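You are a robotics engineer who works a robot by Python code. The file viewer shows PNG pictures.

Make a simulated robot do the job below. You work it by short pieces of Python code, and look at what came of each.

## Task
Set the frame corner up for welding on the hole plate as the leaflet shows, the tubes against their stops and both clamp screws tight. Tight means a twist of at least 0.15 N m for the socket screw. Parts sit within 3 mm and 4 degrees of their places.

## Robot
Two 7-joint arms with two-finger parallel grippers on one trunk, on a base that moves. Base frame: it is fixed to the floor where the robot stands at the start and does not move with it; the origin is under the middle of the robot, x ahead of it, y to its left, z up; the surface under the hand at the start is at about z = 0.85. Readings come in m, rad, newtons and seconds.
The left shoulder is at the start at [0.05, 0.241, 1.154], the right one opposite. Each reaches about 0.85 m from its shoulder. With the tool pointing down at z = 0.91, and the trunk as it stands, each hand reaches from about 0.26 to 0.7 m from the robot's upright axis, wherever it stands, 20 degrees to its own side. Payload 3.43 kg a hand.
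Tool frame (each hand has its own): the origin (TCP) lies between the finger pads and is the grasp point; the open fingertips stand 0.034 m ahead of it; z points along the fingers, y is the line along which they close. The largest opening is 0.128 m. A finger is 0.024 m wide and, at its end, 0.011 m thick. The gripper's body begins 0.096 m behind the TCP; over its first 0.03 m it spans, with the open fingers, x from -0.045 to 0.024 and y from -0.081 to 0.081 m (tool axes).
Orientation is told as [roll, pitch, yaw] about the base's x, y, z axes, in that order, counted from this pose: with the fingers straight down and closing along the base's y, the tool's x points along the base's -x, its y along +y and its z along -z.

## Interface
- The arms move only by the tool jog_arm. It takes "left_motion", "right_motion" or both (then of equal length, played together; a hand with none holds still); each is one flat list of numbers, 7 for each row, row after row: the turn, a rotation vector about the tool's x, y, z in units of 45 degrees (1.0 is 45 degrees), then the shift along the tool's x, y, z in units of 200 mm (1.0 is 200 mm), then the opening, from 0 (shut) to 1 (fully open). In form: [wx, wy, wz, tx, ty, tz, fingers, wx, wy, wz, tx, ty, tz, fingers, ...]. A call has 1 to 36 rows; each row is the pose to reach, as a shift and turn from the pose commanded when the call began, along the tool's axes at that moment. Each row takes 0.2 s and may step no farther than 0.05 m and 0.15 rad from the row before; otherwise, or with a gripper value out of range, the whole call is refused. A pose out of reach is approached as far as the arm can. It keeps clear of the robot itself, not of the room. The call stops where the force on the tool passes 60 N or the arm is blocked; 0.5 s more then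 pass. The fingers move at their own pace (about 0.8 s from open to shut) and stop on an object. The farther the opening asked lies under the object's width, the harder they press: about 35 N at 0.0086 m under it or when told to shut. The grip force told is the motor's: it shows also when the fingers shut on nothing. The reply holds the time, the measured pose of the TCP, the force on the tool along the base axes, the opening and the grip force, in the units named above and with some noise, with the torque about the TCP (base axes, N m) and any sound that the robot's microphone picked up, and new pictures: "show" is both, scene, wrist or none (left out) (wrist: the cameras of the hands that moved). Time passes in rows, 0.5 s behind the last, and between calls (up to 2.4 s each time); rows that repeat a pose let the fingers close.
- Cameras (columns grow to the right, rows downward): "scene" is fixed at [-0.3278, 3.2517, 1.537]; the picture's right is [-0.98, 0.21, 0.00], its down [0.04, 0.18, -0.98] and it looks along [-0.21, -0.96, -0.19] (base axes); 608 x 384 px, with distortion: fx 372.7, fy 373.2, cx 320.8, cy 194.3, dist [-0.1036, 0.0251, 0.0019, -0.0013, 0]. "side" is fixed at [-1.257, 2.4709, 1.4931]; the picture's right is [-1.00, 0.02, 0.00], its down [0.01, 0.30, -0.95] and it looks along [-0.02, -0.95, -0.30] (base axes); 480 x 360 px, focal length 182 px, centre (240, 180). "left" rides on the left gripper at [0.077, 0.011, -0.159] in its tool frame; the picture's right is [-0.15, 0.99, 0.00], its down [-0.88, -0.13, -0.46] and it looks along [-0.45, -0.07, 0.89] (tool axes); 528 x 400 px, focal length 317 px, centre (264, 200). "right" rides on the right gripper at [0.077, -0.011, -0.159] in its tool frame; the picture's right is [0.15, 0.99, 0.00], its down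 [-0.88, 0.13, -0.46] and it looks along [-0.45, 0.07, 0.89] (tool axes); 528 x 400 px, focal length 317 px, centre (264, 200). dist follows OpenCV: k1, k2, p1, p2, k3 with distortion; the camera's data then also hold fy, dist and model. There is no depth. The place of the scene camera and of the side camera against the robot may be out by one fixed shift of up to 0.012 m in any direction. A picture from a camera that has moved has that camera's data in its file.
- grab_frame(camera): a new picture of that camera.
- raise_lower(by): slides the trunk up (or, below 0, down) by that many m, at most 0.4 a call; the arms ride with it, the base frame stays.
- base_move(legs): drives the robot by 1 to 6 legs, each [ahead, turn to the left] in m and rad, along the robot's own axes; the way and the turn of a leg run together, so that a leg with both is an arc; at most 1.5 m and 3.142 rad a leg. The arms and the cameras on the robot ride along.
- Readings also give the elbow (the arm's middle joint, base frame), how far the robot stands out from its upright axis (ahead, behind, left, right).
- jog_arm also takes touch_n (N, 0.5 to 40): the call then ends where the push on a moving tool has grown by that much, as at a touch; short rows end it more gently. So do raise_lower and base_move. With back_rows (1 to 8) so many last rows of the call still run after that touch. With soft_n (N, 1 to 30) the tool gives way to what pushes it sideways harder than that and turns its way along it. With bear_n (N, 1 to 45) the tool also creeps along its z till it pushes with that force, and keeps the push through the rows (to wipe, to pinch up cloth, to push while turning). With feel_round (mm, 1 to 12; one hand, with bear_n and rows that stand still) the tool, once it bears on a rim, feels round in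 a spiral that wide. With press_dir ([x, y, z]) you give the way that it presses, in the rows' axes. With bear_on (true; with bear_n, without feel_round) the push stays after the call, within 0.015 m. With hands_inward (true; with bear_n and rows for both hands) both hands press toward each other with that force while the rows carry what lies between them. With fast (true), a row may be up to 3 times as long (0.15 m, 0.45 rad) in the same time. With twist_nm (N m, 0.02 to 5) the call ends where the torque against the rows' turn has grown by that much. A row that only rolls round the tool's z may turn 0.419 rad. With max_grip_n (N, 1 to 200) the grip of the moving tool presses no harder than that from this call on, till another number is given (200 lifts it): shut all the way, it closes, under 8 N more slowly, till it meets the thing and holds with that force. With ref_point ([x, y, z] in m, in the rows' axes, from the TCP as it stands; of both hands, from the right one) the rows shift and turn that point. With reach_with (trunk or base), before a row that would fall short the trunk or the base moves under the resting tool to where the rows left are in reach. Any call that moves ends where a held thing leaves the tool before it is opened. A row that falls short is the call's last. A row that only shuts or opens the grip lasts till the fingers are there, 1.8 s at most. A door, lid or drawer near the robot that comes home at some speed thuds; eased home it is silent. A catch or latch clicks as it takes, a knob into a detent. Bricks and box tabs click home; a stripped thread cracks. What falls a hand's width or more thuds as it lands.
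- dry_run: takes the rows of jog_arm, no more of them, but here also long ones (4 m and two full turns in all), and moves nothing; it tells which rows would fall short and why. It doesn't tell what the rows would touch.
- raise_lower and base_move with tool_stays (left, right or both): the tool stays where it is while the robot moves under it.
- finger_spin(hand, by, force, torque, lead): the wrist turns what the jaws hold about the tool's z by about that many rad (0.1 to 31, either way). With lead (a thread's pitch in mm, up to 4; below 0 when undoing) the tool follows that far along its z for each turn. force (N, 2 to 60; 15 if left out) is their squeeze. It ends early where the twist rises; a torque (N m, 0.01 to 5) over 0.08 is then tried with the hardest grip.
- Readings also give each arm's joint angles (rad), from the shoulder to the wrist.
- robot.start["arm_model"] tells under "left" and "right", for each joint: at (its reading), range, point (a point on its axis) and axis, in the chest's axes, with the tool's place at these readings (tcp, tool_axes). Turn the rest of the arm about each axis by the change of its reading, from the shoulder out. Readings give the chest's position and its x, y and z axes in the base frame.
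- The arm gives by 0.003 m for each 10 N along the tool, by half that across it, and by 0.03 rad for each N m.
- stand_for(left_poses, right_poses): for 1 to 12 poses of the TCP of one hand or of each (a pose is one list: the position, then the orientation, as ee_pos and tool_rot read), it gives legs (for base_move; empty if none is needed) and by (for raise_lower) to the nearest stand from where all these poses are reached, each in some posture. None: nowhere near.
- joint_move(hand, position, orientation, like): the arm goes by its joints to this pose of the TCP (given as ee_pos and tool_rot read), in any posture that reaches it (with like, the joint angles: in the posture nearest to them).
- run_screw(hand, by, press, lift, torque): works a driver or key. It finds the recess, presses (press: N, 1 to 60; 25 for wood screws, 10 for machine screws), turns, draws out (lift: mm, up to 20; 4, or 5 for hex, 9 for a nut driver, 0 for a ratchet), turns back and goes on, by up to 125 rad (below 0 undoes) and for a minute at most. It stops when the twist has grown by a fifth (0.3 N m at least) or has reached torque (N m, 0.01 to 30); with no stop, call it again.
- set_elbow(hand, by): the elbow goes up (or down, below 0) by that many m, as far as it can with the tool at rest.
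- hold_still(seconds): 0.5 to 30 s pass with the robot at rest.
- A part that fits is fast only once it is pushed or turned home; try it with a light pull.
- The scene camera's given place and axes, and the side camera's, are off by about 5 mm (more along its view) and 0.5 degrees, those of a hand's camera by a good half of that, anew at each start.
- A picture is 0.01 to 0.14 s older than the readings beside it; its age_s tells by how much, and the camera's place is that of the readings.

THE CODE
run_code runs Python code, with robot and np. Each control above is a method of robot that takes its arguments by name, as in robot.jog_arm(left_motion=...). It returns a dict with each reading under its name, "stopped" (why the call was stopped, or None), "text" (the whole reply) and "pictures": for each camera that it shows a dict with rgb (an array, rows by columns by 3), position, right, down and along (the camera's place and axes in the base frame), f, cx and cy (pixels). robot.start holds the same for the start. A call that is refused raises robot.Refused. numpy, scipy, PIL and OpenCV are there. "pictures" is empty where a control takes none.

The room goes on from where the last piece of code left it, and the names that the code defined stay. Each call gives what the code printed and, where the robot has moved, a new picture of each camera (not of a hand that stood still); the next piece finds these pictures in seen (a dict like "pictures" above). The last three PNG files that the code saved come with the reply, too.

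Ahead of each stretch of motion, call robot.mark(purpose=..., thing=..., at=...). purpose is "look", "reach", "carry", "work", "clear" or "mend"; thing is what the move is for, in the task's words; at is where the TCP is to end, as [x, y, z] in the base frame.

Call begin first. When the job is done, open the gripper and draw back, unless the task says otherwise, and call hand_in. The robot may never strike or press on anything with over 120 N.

Request:
begin()

```text
The code runs in /workdir/runs/start0.
time_s: 0.0
left_ee_pos: [0.2778, 0.1277, 1.1169]
left_tool_rot: [-0.002, 0.001, 0.0]
left_force: [0.8, -0.3, 0.6]
left_moment: [-0.01, 0.03, -0.01]
left_width: 0.1281
left_grasp_force: 0.0
left_joint angles: [1.995, 0.654, -1.251, 2.161, -0.949, 1.826, -1.497]
left_elbow: [0.2793, 0.4123, 1.2633]
right_ee_pos: [0.4107, -0.1546, 1.1385]
right_tool_rot: [0.0, 0.0, 0.0]
right_force: [0.0, 0.0, 0.6]
right_moment: [-0.01, -0.01, 0.0]
right_width: 0.1281
right_grasp_force: 0.1
right_joint angles: [1.881, 0.6, -1.253, 1.698, -1.222, 2.011, -1.923]
right_elbow: [0.3014, -0.4022, 1.24]
trunk travel left (down, up): [-0.325, 0.076]
robot x, y, heading: [0.0004, 0.0025, 0.005]
stands out: [0.457, 0.28, 0.481, 0.469]
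chest position: [0.0007, -0.0, 1.1546]
chest axes: [[1.0, 0.0, 0.0], [0.0, 1.0, 0.0], [0.0, 0.0, 1.0]]
at 0 s; pictures: scene, right, left, side
```

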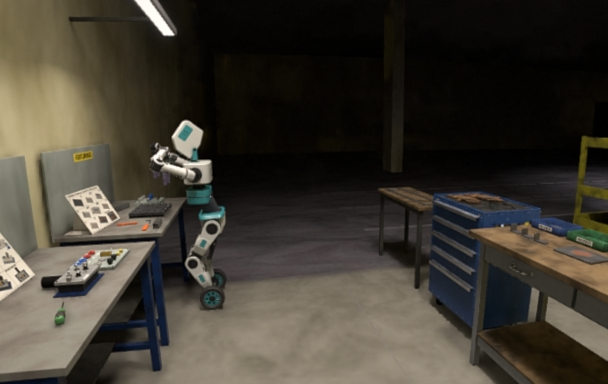

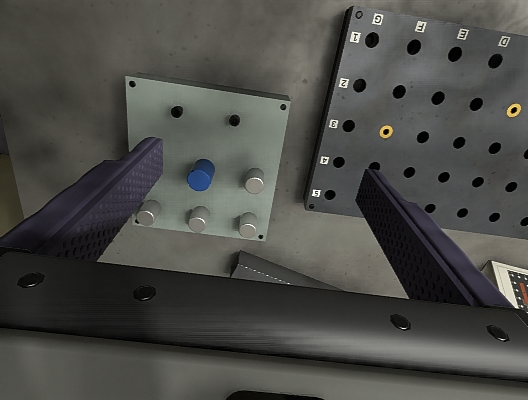

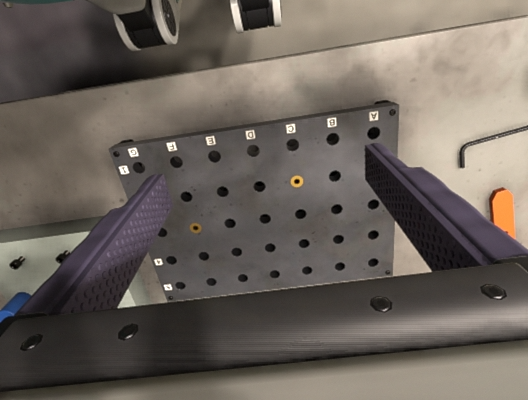

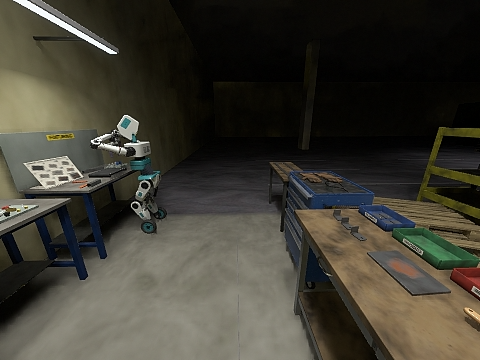

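```python
import numpy as np, cv2
from PIL import Image
s=robot.start
print(s.keys())
for k,p in s['pictures'].items():
    print(k,{a:(b if a!='rgb' else b.shape) for a,b in p.items()})
print(s['arm_model'])
def save(img,name,sc=1,box=None):
    if box: img=img[box[1]:box[3],box[0]:box[2]]
    im=cv2.resize(img,None,fx=sc,fy=sc,interpolation=cv2.INTER_CUBIC)
    Image.fromarray(im).save(name)
save(s['pictures']['scene']['rgb'],'a.png',6,(30,130,230,270))
save(s['pictures']['left']['rgb'],'b.png',2.5)
save(s['pictures']['right']['rgb'],'c.png',2.5)
```

```text
dict_keys(['stopped', 'text', 'time_s', 'left_ee_pos', 'left_tool_rot', 'left_force', 'left_moment', 'left_width', 'left_grasp_force', 'left_joint angles', 'left_elbow', 'right_ee_pos', 'right_tool_rot', 'right_force', 'right_moment', 'right_width', 'right_grasp_force', 'right_joint angles', 'right_elbow', 'trunk travel left (down, up)', 'robot x, y, heading', 'stands out', 'chest position', 'chest axes', 'pictures', 'arm_model'])
scene {'position': array([-0.3278,  3.2517,  1.537 ]), 'right': array([-0.9778,  0.2097,  0.    ]), 'down': array([ 0.039 ,  0.182 , -0.9825]), 'along': array([-0.2061, -0.9607, -0.1861]), 'f': 372.7, 'cx': 320.8, 'cy': 194.3, 'fy': 373.2, 'dist': array([-0.1036,  0.0251,  0.0019, -0.0013,  0.    ]), 'model': 'radial', 'age_s': 0.125, 'rgb': (384, 608, 3)}
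right {'position': array([ 0.336 , -0.1656,  1.2973]), 'right': array([-1.460e-01,  9.893e-01,  7.000e-04]), 'down': array([0.88  , 0.1296, 0.457 ]), 'along': array([ 0.4519,  0.0673, -0.8895]), 'f': 316.9, 'cx': 264.0, 'cy': 200.0, 'age_s': 0.125, 'rgb': (400, 528, 3)}
left {'position': array([0.2012, 0.1386, 1.2764]), 'right': array([ 0.1465,  0.9892, -0.0023]), 'down': array([ 0.8817, -0.1296,  0.4538]), 'along': array([ 0.4486, -0.0686, -0.8911]), 'f': 316.9, 'cx': 264.0, 'cy': 200.0, 'age_s': 0.121, 'rgb': (400, 528, 3)}
side {'position': array([-1.257 ,  2.4709,  1.4931]), 'right': array([-0.9998,  0.0215,  0.    ]), 'down': array([ 0.0064,  0.2988, -0.9543]), 'along': array([-0.0206, -0.9541, -0.2988]), 'f': 182.4, 'cx': 240.0, 'cy': 180.0, 'age_s': 0.113, 'rgb': (360, 480, 3)}
{'left': {'at': [1.99404, 0.65467, -1.25192, 2.16002, -0.95016, 1.82614, -1.49732], 'range': [[-1.15192, 2.96706], [-0.40143, 2.56563], [-2.56563, 2.56563], [0.03491, 2.51327], [-2.86234, 2.86234], [-2.00713, 2.00713], [-3.00197, 3.00197]], 'point': [[0.05, 0.1768, 0.0], [0.05, 0.2412, 0.0], [0.1173, 0.2978, 0.0303], [0.2822, 0.4148, 0.1115], [0.2918, 0.324, 0.1471], [0.2774, 0.1272, 0.1989], [0.2774, 0.1271, 0.1439]], 'axis': [[0.0, -1.0, 0.0], [-0.4108, 0.0, 0.9117], [-0.7232, -0.6089, -0.3259], [0.5641, -0.2486, -0.7874], [0.0707, 0.9646, -0.254], [0.9973, -0.0733, -0.001], [0.0011, 0.0013, 1.0]], 'slides': [False, False, False, False, False, False, False], 'tcp': [0.2772, 0.1269, -0.0371], 'tool_axes': [[-1.0, -0.0001, 0.0011], [-0.0001, 1.0, -0.0013], [-0.0011, -0.0013, -1.0]]}, 'right': {'at': [1.88146, 0.60022, -1.25332, 1.69821, -1.2226, 2.00992, -1.92283], 'range': [[-1.15192, 2.96706], [-0.40143, 2.56563], [-2.56563, 2.56563], [0.03491, 2.51327], [-2.86234, 2.86234], [-2.00713, 2.00713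], [-3.00197, 3.00197]], 'point': [[0.05, -0.1767, 0.0], [0.05, -0.2411, 0.0], [0.1231, -0.2937, 0.0235], [0.3019, -0.4006, 0.0874], [0.3485, -0.3283, 0.1345], [0.4122, -0.155, 0.2213], [0.4122, -0.155, 0.1663]], 'axis': [[0.0, -1.0, 0.0], [0.3057, 0.0, -0.9521], [0.7857, -0.5649, 0.2523], [-0.4583, -0.2576, 0.8506], [0.3124, 0.8493, 0.4255], [-0.9385, 0.3452, 0.0], [0.0001, 0.0003, -1.0]], 'slides': [False, False, False, False, False, False, False], 'tcp': [0.4122, -0.1549, -0.0147], 'tool_axes': [[-1.0, 0.0004, -0.0001], [0.0004, 1.0, 0.0003], [0.0001, 0.0003, -1.0]]}}
at 0 s; pictures: a.png, b.png, c.png
```

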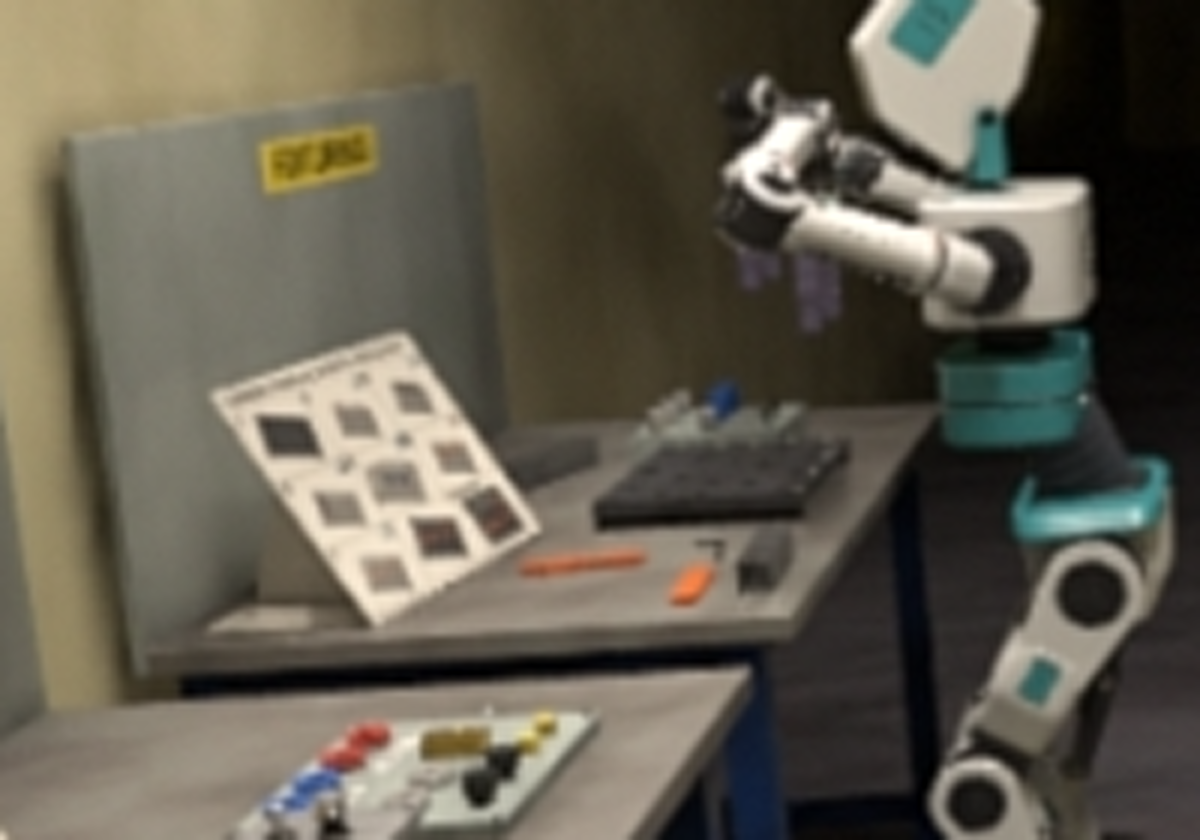

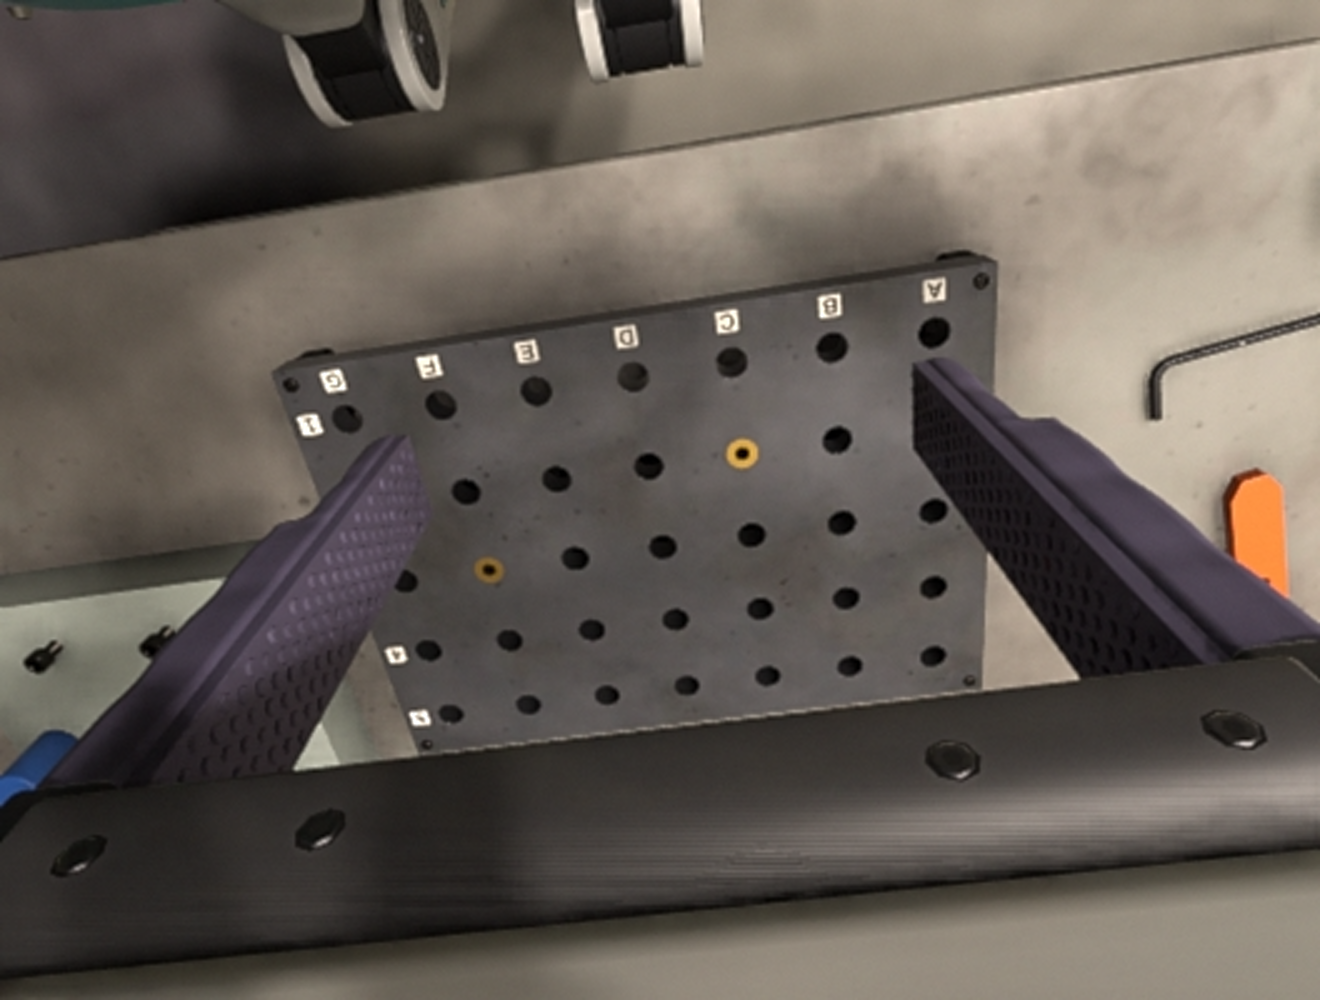

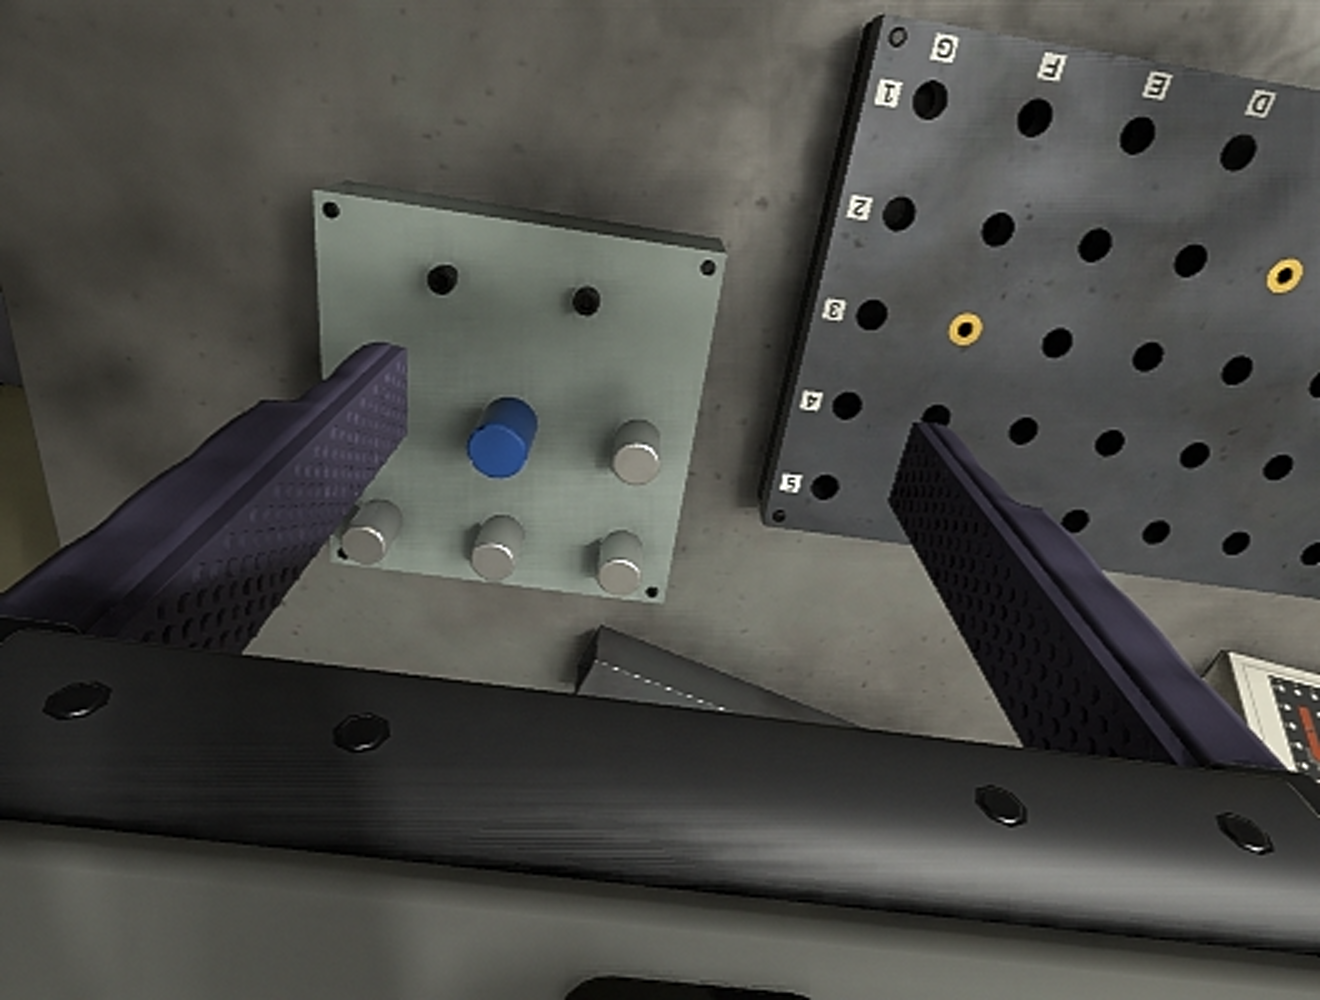

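```python
from scipy.spatial.transform import Rotation as Rot
def ray(p,u,v):
    if 'dist' in p and p.get('dist') is not None:
        K=np.array([[p['f'],0,p['cx']],[0,p.get('fy',p['f']),p['cy']],[0,0,1.]])
        x,y=cv2.undistortPoints(np.array([[[u,v]]],float),K,np.array(p['dist'],float))[0,0]
    else:
        x=(u-p['cx'])/p['f']; y=(v-p['cy'])/p['f']
    d=np.array(p['along'])+x*np.array(p['right'])+y*np.array(p['down'])
    return np.array(p['position'],float),d/np.linalg.norm(d)
def onz(p,u,v,z):
    o,d=ray(p,u,v); return o+d*(z-o[2])/d[2]
def proj(p,X):
    X=np.atleast_2d(np.array(X,float))-p['position']
    x=X@p['right']/(X@p['along']); y=X@p['down']/(X@p['along'])
    if p.get('dist') is not None:
        k1,k2,p1,p2,k3=p['dist']; r2=x*x+y*y; g=1+k1*r2+k2*r2*r2+k3*r2**3
        x,y=x*g+2*p1*x*y+p2*(r2+2*x*x), y*g+p1*(r2+2*y*y)+2*p2*x*y
    return np.stack([p['cx']+p['f']*x,p['cy']+p.get('fy',p['f'])*y],1)
def tri(obs):
    A=np.zeros((3,3));b=np.zeros(3)
    for p,u,v in obs:
        o,d=ray(p,u,v);M=np.eye(3)-np.outer(d,d);A+=M;b+=M@o
    X=np.linalg.solve(A,b)
    return X,[np.round(proj(p,X)[0]-[u,v],1) for p,u,v in obs]
np.set_printoptions(precision=4,suppress=True,linewidth=150)
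P0=s['pictures']
sc=P0['scene']
def S(u,v): return (u/6+30-0.42,v/6+130-0.42)
for n,uv in dict(lb1=(541,528),lb2=(373,626),or1a=(522,570),or1b=(645,556),or2a=(680,600),or2b=(705,568),tube_a=(760,592),tube_b=(785,560),key=(720,550),tabl=(790,622),tabl2=(150,655),plate1=(598,526),plate2=(805,516)).items():
    print(n,onz(sc,*S(*uv),0.85))
L=P0['left'];R=P0['right']
def q(u,v):return (u/2.5-0.3,v/2.5-0.3)
print(tri([(L,*q(742,453)),(R,*q(1284,275))]))
print(tri([(L,*q(489,570)),(R,*q(965,329))]))
print(tri([(L,*q(346,419)),(R,*q(930,100))]))
print(tri([(L,*q(451,713)),(R,*q(824,487))]))
print(tri([(L,*q(687,685)),(R,*q(1075,521))]))
print(onz(R,*q(1225,652),0.85))
save(P0['side']['rgb'],'a.png',8,(10,120,150,220))
```

```text
lb1 [0.6084 0.307  0.85  ]
lb2 [0.6587 0.7372 0.85  ]
or1a [0.5672 0.5204 0.85  ]
or1b [0.4362 0.4805 0.85  ]
or2a [0.3448 0.6923 0.85  ]
or2b [0.3495 0.5531 0.85  ]
tube_a [0.2614 0.675  0.85  ]
tube_b [0.2617 0.5334 0.85  ]
key [0.3512 0.4684 0.85  ]
tabl [0.2029 0.8064 0.85  ]
tabl2 [0.8598 0.8084 0.85  ]
plate1 [0.5373 0.3105 0.85  ]
plate2 [0.2811 0.3082 0.85  ]
(array([0.371 , 0.1551, 0.894 ]), [array([-0.4, -0.7]), array([0.2, 0.8])])
(array([0.421 , 0.0061, 0.8947]), [array([-0.7, -1. ]), array([0.3, 1.2])])
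(array([ 0.3217, -0.0439,  0.8957]), [array([-0.6, -0.7]), array([0.2, 1.1])])
(array([ 0.5208, -0.0436,  0.8934]), [array([-0.6, -1. ]), array([0.4, 1.2])])
(array([0.5205, 0.106 , 0.8934]), [array([-0.5, -0.8]), array([0.3, 0.9])])
[0.6238 0.2788 0.85  ]
at 0 s; pictures: a.png
```

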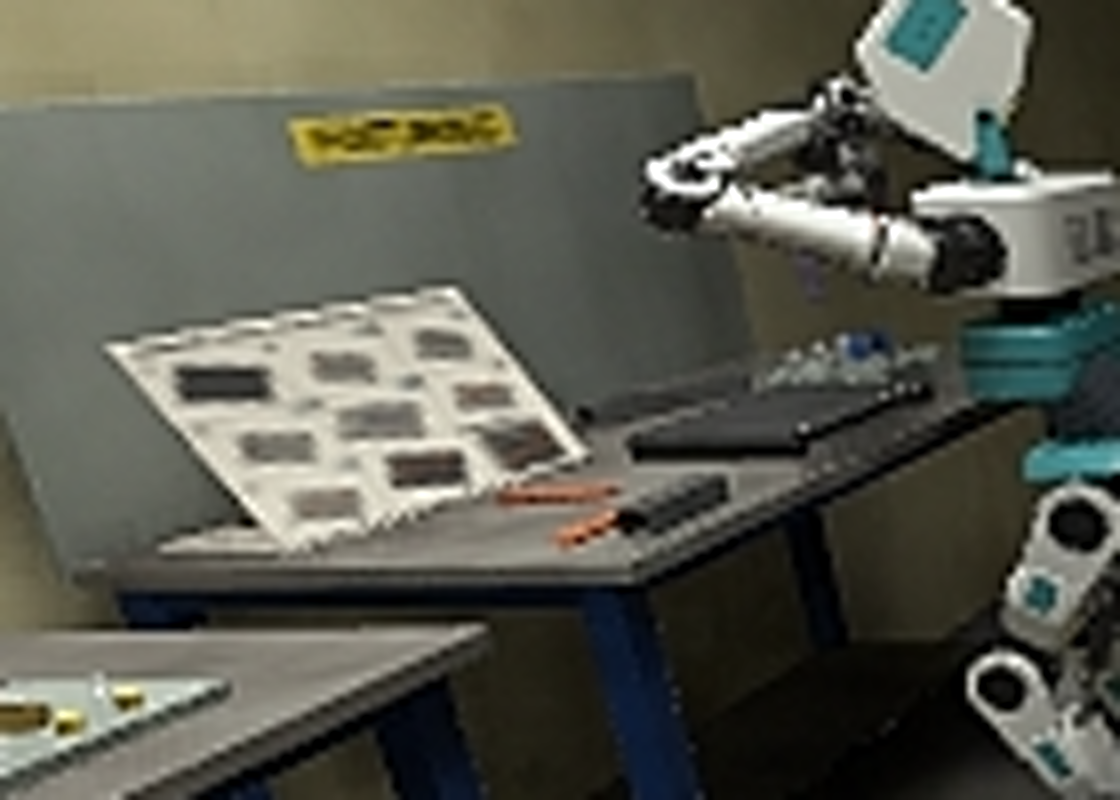

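```python
sd=P0['side']
def D(u,v): return (u/8+10-0.44,v/8+120-0.44)
for a,b in [((212,392),(105,347)),((405,333),(455,287)),((541,528),(590,457)),((373,626),(288,552))]:
    print(tri([(sc,*S(*a)),(sd,*D(*b))]))
R0=np.diag([-1.,1,-1])
def rpy2R(r): return Rot.from_euler('xyz',r).as_matrix()@R0
def R2rpy(Rm): return Rot.from_matrix(Rm@R0.T).as_euler('xyz')
ST={'last':s}
def pose(h,r=None):
    r=r or ST['last']
    return np.array(r[h+'_ee_pos'],float),rpy2R(r[h+'_tool_rot'])
CAMT={}
for h in('left','right'):
    p,Rm=pose(h); c=P0[h]
    CAMT[h]=(Rm.T@(c['position']-p),Rm.T@np.stack([c['right'],c['down'],c['along']],1))
print(CAMT)
def camat(h,p,Rm):
    t,A=CAMT[h];B=Rm@A
    return dict(position=p+Rm@t,right=B[:,0],down=B[:,1],along=B[:,2],f=316.9,cx=264.,cy=200.)
```

```text
(array([0.8186, 0.684 , 1.1135]), [array([-0.1, -1.2]), array([0.2, 0.8])])
(array([0.7625, 0.268 , 1.1121]), [array([-0.1, -1.5]), array([0.2, 0.9])])
(array([0.615 , 0.2873, 0.855 ]), [array([-0.2, -1.2]), array([0.1, 0.7])])
(array([0.6775, 0.6902, 0.8474]), [array([-0.2, -1.5]), array([0.2, 0.9])])
{'left': (array([ 0.0768,  0.0106, -0.1594]), array([[-0.1465, -0.8812, -0.4495],
       [ 0.9892, -0.1305, -0.0668],
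       [ 0.0002, -0.4544,  0.8908]])), 'right': (array([ 0.0747, -0.011 , -0.1588]), array([[ 0.146 , -0.88  , -0.4519],
       [ 0.9893,  0.1296,  0.0673],
       [-0.0007, -0.457 ,  0.8895]]))}
at 0 s; pictures: none, as the robot has not moved
```

```python
for i in range(3):
    g=robot.grab_frame(camera='left')
    print({k:v for k,v in g.items() if k not in('pictures','text')}, g['pictures']['left']['position'])
print(g['text'])
from scipy.spatial.transform import Slerp
CMD={h:pose(h) for h in('left','right')}
OPEN={'left':1.0,'right':1.0}
def dense(p0,R0_,o0,wps,blend=0.03):
    # wps: list of (pos,R,open); returns dense samples with rounded corners
    P=[np.array(p0,float)];Rs=[R0_];O=[o0]
    for w in wps:
        P.append(np.array(w[0],float) if w[0] is not None else P[-1]);Rs.append(w[1] if len(w)>1 and w[1] is not None else Rs[-1]);O.append(w[2] if len(w)>2 and w[2] is not None else O[-1])
    n=len(P)-1
    sl=Slerp(np.arange(n+1),Rot.from_matrix(np.array(Rs)))
    ts=np.linspace(0,n,200*n+1)
    pp=np.stack([np.interp(ts,np.arange(n+1),np.array(P)[:,k]) for k in range(3)],1)
    for i in range(1,n):
        a=np.linalg.norm(P[i]-P[i-1]);b=np.linalg.norm(P[i+1]-P[i])
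        if a<1e-4 or b<1e-4: continue
        fa=min(blend/a,0.5);fb=min(blend/b,0.5)
        A=P[i]+(P[i-1]-P[i])*fa;B=P[i]+(P[i+1]-P[i])*fb
        m=(ts>=i-fa)&(ts<=i+fb)
        t=np.where(ts[m]<i,0.5*(ts[m]-(i-fa))/fa,0.5+0.5*(ts[m]-i)/fb)[:,None]
        pp[m]=(1-t)**2*A+2*t*(1-t)*P[i]+t**2*B
    return pp,sl(ts),np.interp(ts,np.arange(n+1),O)
def plan(h,wps,v=0.04,w=0.12,blend=0.03,n=None,ease=True):
    p0,Rc=CMD[h]
    pp,rr,oo=dense(p0,Rc,OPEN[h],wps,blend)
    dp=np.linalg.norm(np.diff(pp,axis=0),axis=1);da=(rr[:-1].inv()*rr[1:]).magnitude()
    c=np.concatenate([[0],np.cumsum(np.maximum(np.maximum(dp/v,da/w),np.abs(np.diff(oo))/0.3)+1e-9)])
    T=c[-1]
    if n is None: n=max(1,int(np.ceil(T+(1.2 if ease and T>1 else 0))))
    wt=np.ones(n)
    if ease and n>=3: wt[0]=0.5;wt[-1]=0.35
    if ease and n>=6: wt[-2]=0.75
    ss=np.cumsum(wt)/wt.sum()*T
    idx=np.interp(ss,c,np.arange(len(c)))
    out=[]
    for x in idx:
        i=min(int(x),len(c)-2);f=x-i
        out.append((pp[i]*(1-f)+pp[i+1]*f,(rr[i]*Rot.from_rotvec((rr[i].inv()*rr[i+1]).as_rotvec()*f)).as_matrix(),oo[i]*(1-f)+oo[i+1]*f))
    return out
def rows(h,pl):
    p0,Rc=CMD[h];o=[]
    for p,Rm,op in pl:
        o+=list(Rot.from_matrix(Rc.T@Rm).as_rotvec()/(np.pi/4))+list(Rc.T@(p-p0)/0.2)+[float(np.clip(op,0,1))]
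    return [float(x) for x in o]
def rep(r,hs=('left','right')):
    print('t',r.get('time_s'),'stopped:',r['stopped'])
    for h in hs:
        print(' ',h,'pos',r[h+'_ee_pos'],'rot',r[h+'_tool_rot'],'F',r[h+'_force'],'M',r[h+'_moment'],'w',r[h+'_width'],'g',r[h+'_grasp_force'])
def run(pls,**kw):
    n=max(len(p) for p in pls.values())
    a={h+'_motion':rows(h,p+[p[-1]]*(n-len(p))) for h,p in pls.items()}
    r=robot.jog_arm(**a,**kw);ST['last']=r
    for h,p in pls.items():
        OPEN[h]=p[-1][2]
        if r['stopped'] or kw.get('bear_n') or kw.get('soft_n'): CMD[h]=pose(h,r)
        else: CMD[h]=(p[-1][0],p[-1][1])
    rep(r,pls.keys())
    ex=[l for l in r['text'].split('\n') if not any(l.startswith(k) for k in('time_s','left_','right_','trunk travel','robot x','stands out','chest '))]
    if ex: print('  >>',' | '.join(ex))
    return r
def go(h,wps,v=0.04,w=0.12,blend=0.03,hold=0,ease=True,**kw):
    pl=plan(h,wps,v,w,blend,ease=ease); pl+= [pl[-1]]*hold
    return run({h:pl},**kw)
def dry(h,wps,**k):
    pl=plan(h,wps,**k); r=robot.dry_run(**{h+'_motion':rows(h,pl)}); print(len(pl),r['text'])
LC=np.array([[0.615,0.287,0.853],[0.677,0.69,0.85],[0.819,0.684,1.113],[0.7625,0.268,1.112]])
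Rl=rpy2R([0,-0.88,0.0]); 
Rl=Rot.from_euler('z',-0.10).as_matrix()@Rl
cpos=LC.mean(0)+0.36*np.array([-0.865,0.124,0.487])
pl_=cpos-Rl@CAMT['left'][0]
print(pl_,R2rpy(Rl),proj(camat('left',pl_,Rl),LC))
dry('left',[(pl_,Rl,1)])
```

```text
{'stopped': None, 'taken': ''} [0.2012 0.1386 1.2764]
{'stopped': None, 'taken': ''} [0.2012 0.1386 1.2764]
{'stopped': None, 'taken': ''} [0.2012 0.1386 1.2764]
taken
[0.5769 0.4992 1.1149] [-0.   -0.88 -0.1 ] [[ 27.9755 -24.9341]
 [449.5155 -83.4272]
 [453.3475 212.1565]
 [111.7905 252.473 ]]
14 left hand would fall short: row 14 (row 14: joint 7 at its end (1 is at the shoulder); short by 0.009 m and 0.017 rad; another posture of the arm reaches the last pose; with reach_with the robot looks for a place from which the rows are in reach)
at 0 s; pictures: scene, side
```

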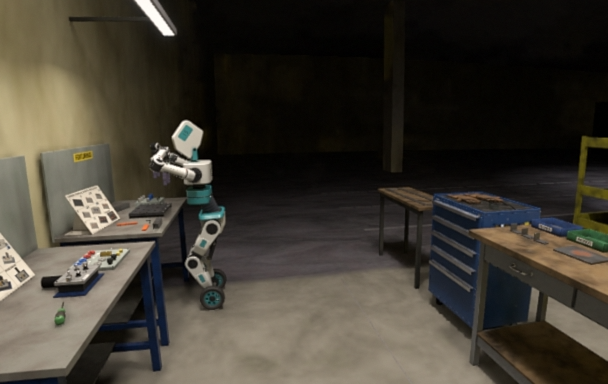

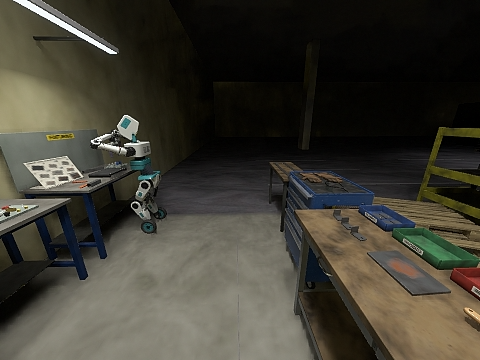

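```python
for pit,yaw,dist,dy in [(-0.68,0.05,0.37,0),(-0.68,0.1,0.37,-0.04),(-0.62,0.1,0.36,-0.04)]:
    Rl=rpy2R([0,pit,yaw])
    cpos=LC.mean(0)+dist*np.array([-0.865,0.124,0.487])+[0,dy,0]
    pl_=cpos-Rl@CAMT['left'][0]
    print(pl_,R2rpy(Rl),proj(camat('left',pl_,Rl),LC).round().tolist())
    dry('left',[(pl_,Rl,1)])
```

```text
[0.5586 0.5256 1.0865] [ 0.   -0.68  0.05] [[20.0, 40.0], [390.0, 43.0], [404.0, 286.0], [52.0, 316.0]]
14 every row is in reach
[0.5585 0.4936 1.0865] [-0.   -0.68  0.1 ] [[40.0, 28.0], [408.0, 47.0], [417.0, 286.0], [65.0, 313.0]]
13 every row is in reach
[0.5624 0.4918 1.0722] [-0.   -0.62  0.1 ] [[46.0, 47.0], [413.0, 66.0], [427.0, 310.0], [58.0, 337.0]]
13 every row is in reach
at 0 s; pictures: scene, side
```

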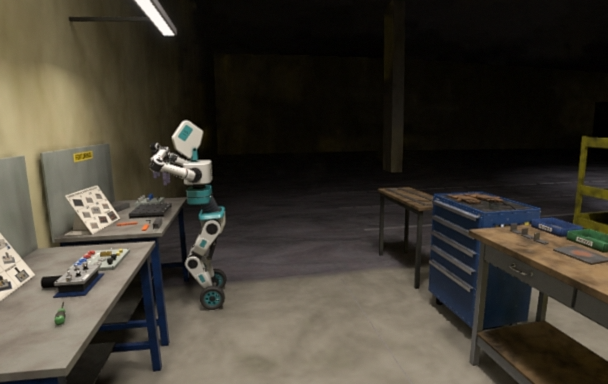

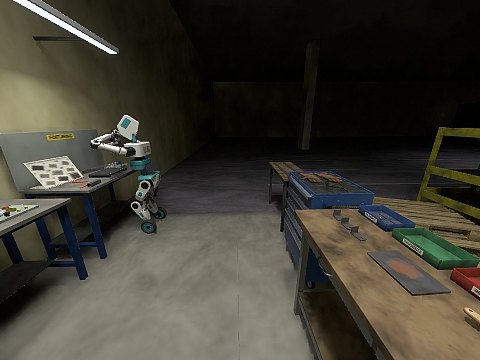

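```python
Rl=rpy2R([0,-0.75,0.08])
cpos=LC.mean(0)+0.37*np.array([-0.865,0.124,0.487])+[0,-0.02,0]
pl_=cpos-Rl@CAMT['left'][0]
print(pl_,proj(camat('left',pl_,Rl),LC).round().tolist())
robot.mark(purpose='look',thing='leaflet',at=pl_.tolist())
r=go('left',[(pl_,Rl,1)])
print(r['text'])
g=robot.grab_frame(camera='left')['pictures']['left'];LF1=g
save(g['rgb'][::-1,::-1],'a.png',3)
```

```text
[0.5635 0.5108 1.0978] [[12.0, 4.0], [399.0, 17.0], [403.0, 262.0], [57.0, 292.0]]
t 3.3 stopped: None
  left pos [0.5637, 0.5083, 1.0982] rot [0.001, -0.747, 0.08] F [0.3, 0.1, -0.2] M [-0.01, 0.0, 0.02] w 0.1281 g 0.1
  >> left joints allow a turn about the tool's z of: [0.175, -5.76]
time_s: 3.3
left_ee_pos: [0.5637, 0.5083, 1.0982]
left_tool_rot: [0.001, -0.747, 0.08]
left_force: [0.3, 0.1, -0.2]
left_moment: [-0.01, 0.0, 0.02]
left_width: 0.1281
left_grasp_force: 0.1
left_joint angles: [1.751, 1.391, -1.407, 1.614, -1.751, 1.196, -2.822]
left_elbow: [0.1223, 0.5421, 1.1697]
right_ee_pos: [0.4108, -0.1547, 1.1385]
right_tool_rot: [0.0, 0.0, 0.0]
right_force: [0.2, 0.4, -0.2]
right_moment: [0.0, 0.01, 0.0]
right_width: 0.1281
right_grasp_force: 0.1
right_joint angles: [1.88, 0.602, -1.253, 1.7, -1.223, 2.009, -1.922]
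right_elbow: [0.3046, -0.3993, 1.2418]
left joints allow a turn about the tool's z of: [0.175, -5.76]
trunk travel left (down, up): [-0.325, 0.076]
robot x, y, heading: [0.0004, 0.0025, 0.005]
stands out: [0.6, 0.28, 0.596, 0.469]
chest position: [0.0, -0.0002, 1.1551]
chest axes: [[1.0, 0.0, 0.0], [0.0, 1.0, 0.0001], [0.0, -0.0001, 1.0]]
at 3 s; pictures: scene, left, side, a.png
```

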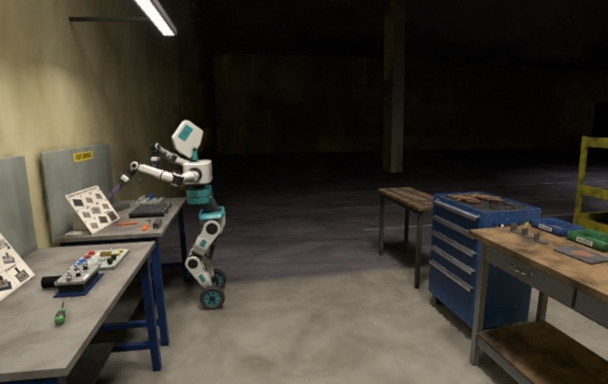

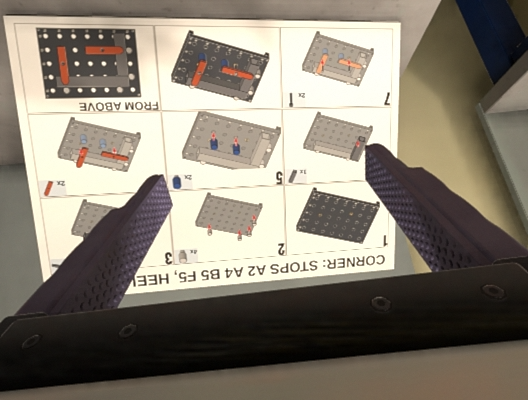

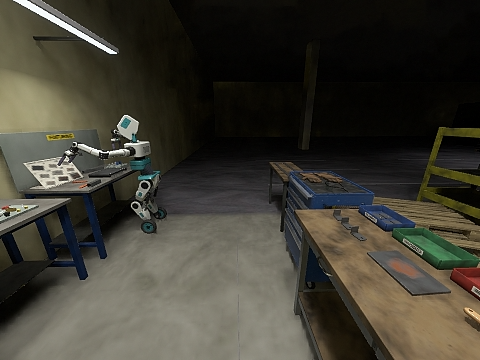

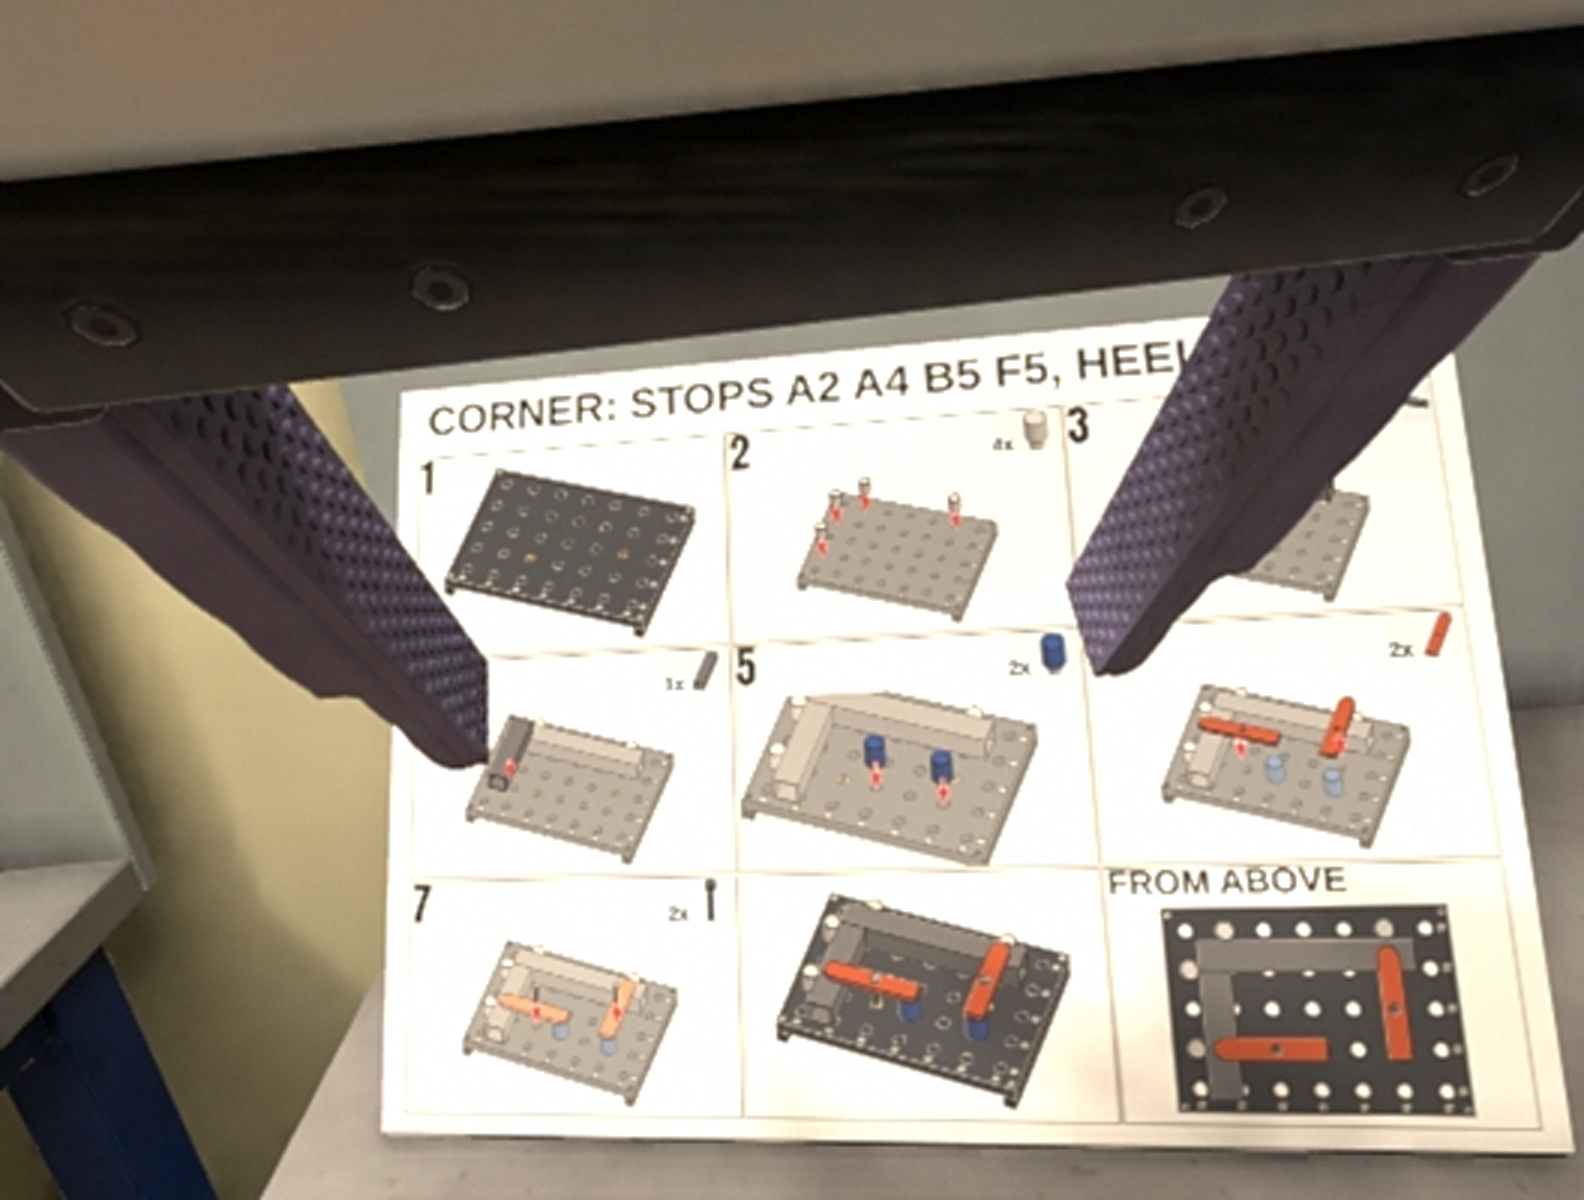

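```python
def grab(cam,n=4):
    gs=[robot.grab_frame(camera=cam)['pictures'][cam] for i in range(n)]
    g=dict(gs[-1]); g['rgb']=np.mean([x['rgb'].astype(float) for x in gs],0).round().astype(np.uint8)
    return g
LF1=grab('left',8)
im=LF1['rgb'][::-1,::-1]
save(im,'a.png',9,(360,280,510,380))
save(im,'b.png',8,(240,200,380,380))
save(im,'c.png',6,(130,190,250,380))
```

```text
at 3 s; pictures: a.png, b.png, c.png
```

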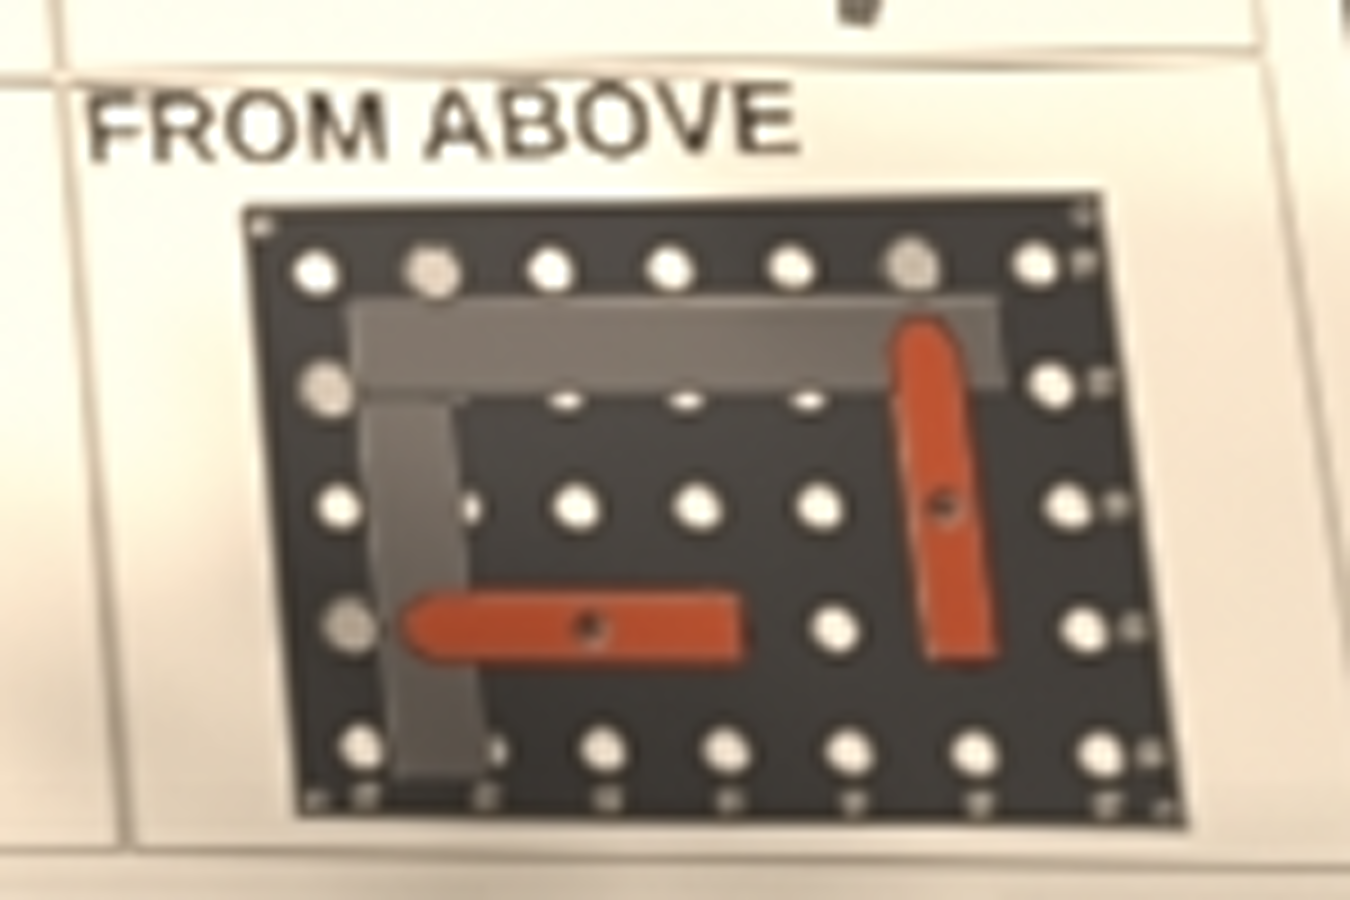

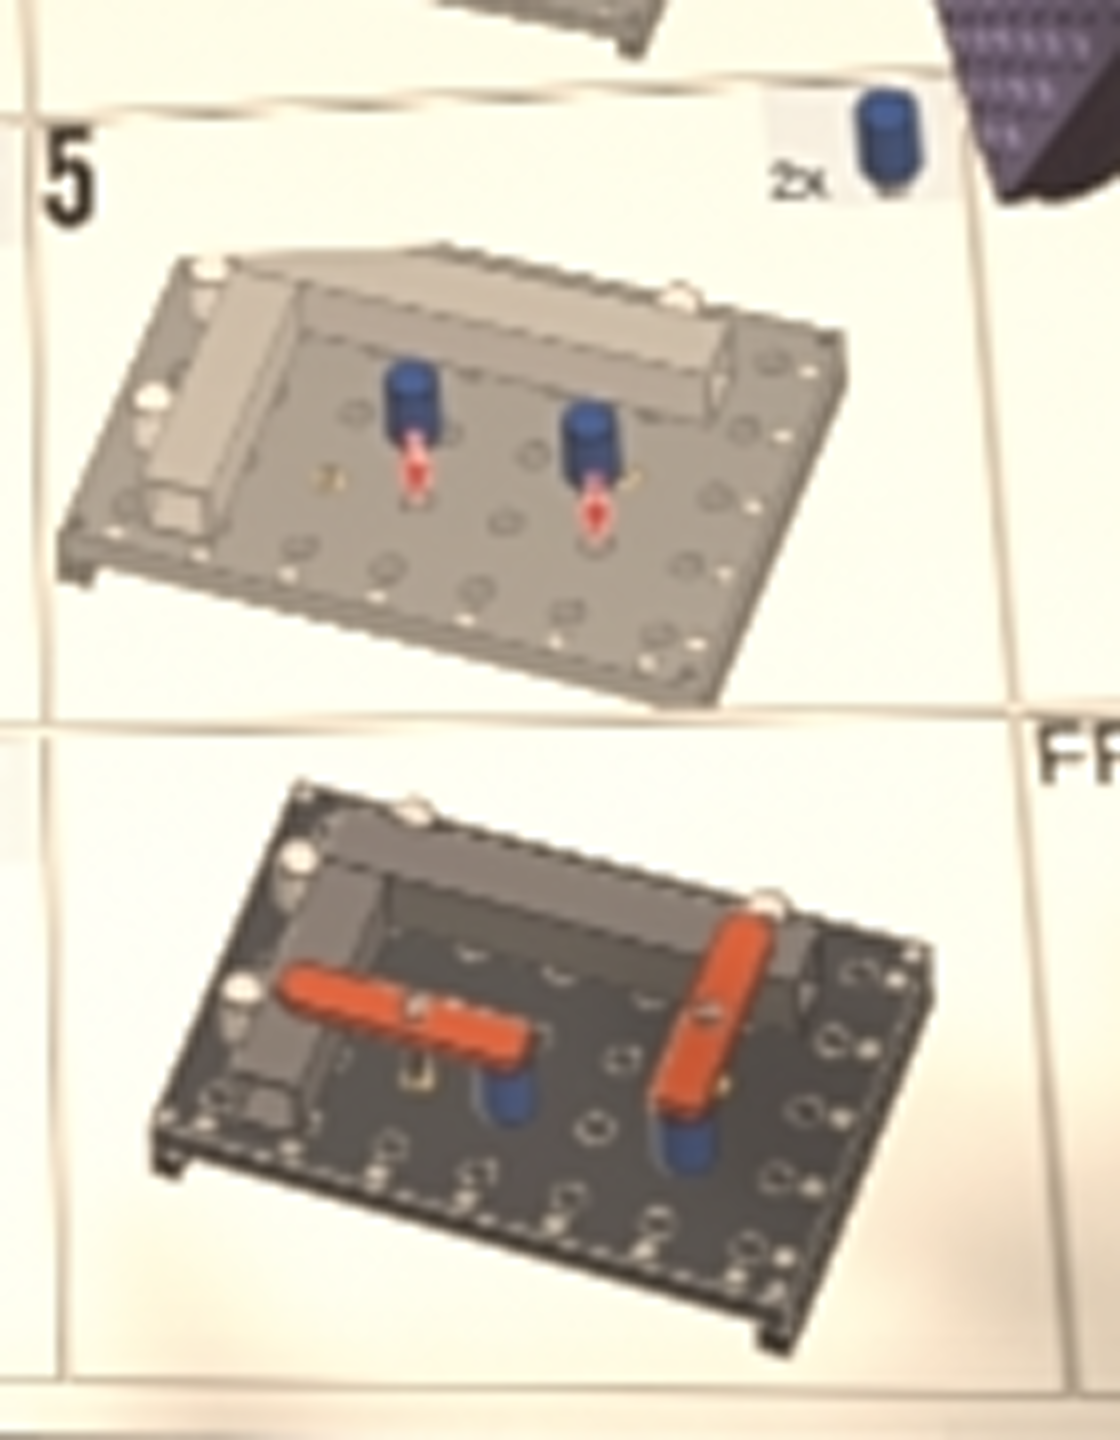

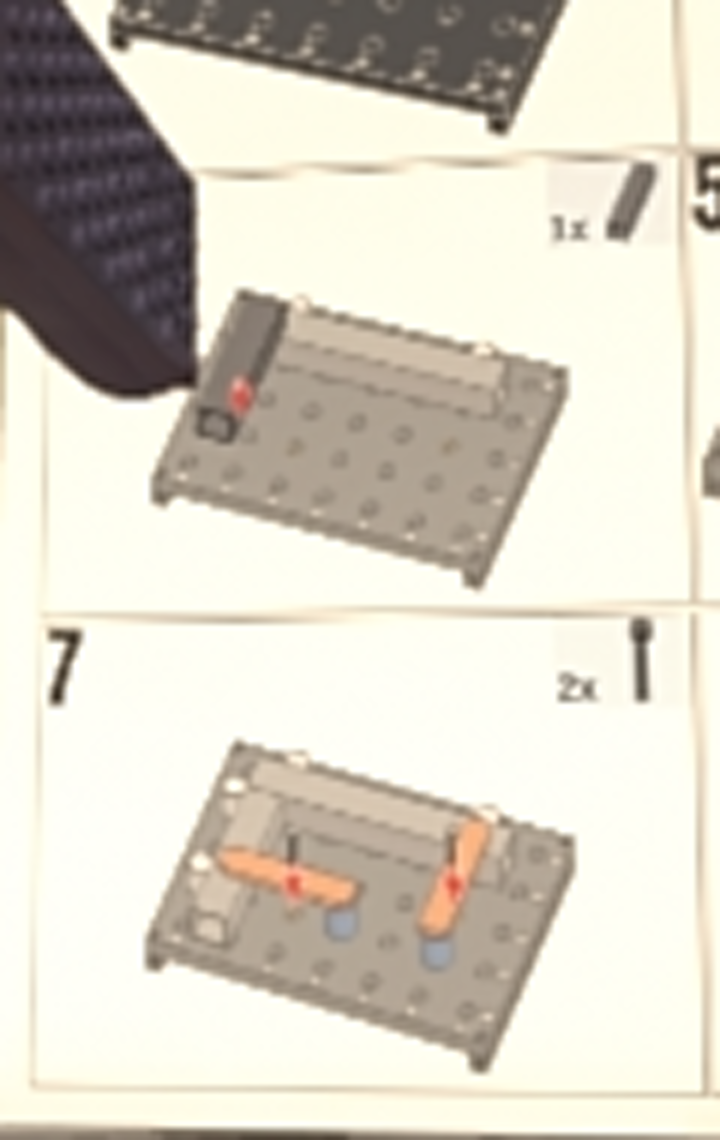

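```python
big=cv2.resize(im[280:380,360:510],None,fx=9,fy=9,interpolation=cv2.INTER_CUBIC)
src=np.array([(316,273),(550,270),(671,268),(791,266),(1035,263),(339,507),(577,507),(698,507),(820,507),(1068,507),(361,747),(603,749),(726,750),(849,751),(974,753),(1101,754),(835,629),(1084,630),(1051,386)],np.float32)
dst=np.array([(0,0),(2,0),(3,0),(4,0),(6,0),(0,2),(2,2),(3,2),(4,2),(6,2),(0,4),(2,4),(3,4),(4,4),(5,4),(6,4),(4,3),(6,3),(6,1)],np.float32)*200+120
H,_=cv2.findHomography(src,dst)
w=cv2.warpPerspective(big,H,(1440,1060))
for i in range(-2,33):
    x=120+i*40; cv2.line(w,(x,0),(x,15 if i%5 else 1060),(0,255,255),1)
for i in range(-2,24):
    y=120+i*40; cv2.line(w,(0,y),(15 if i%5 else 1440,y),(0,255,255),1)
save(w,'a.png')
```

```text
at 3 s; pictures: a.png
```

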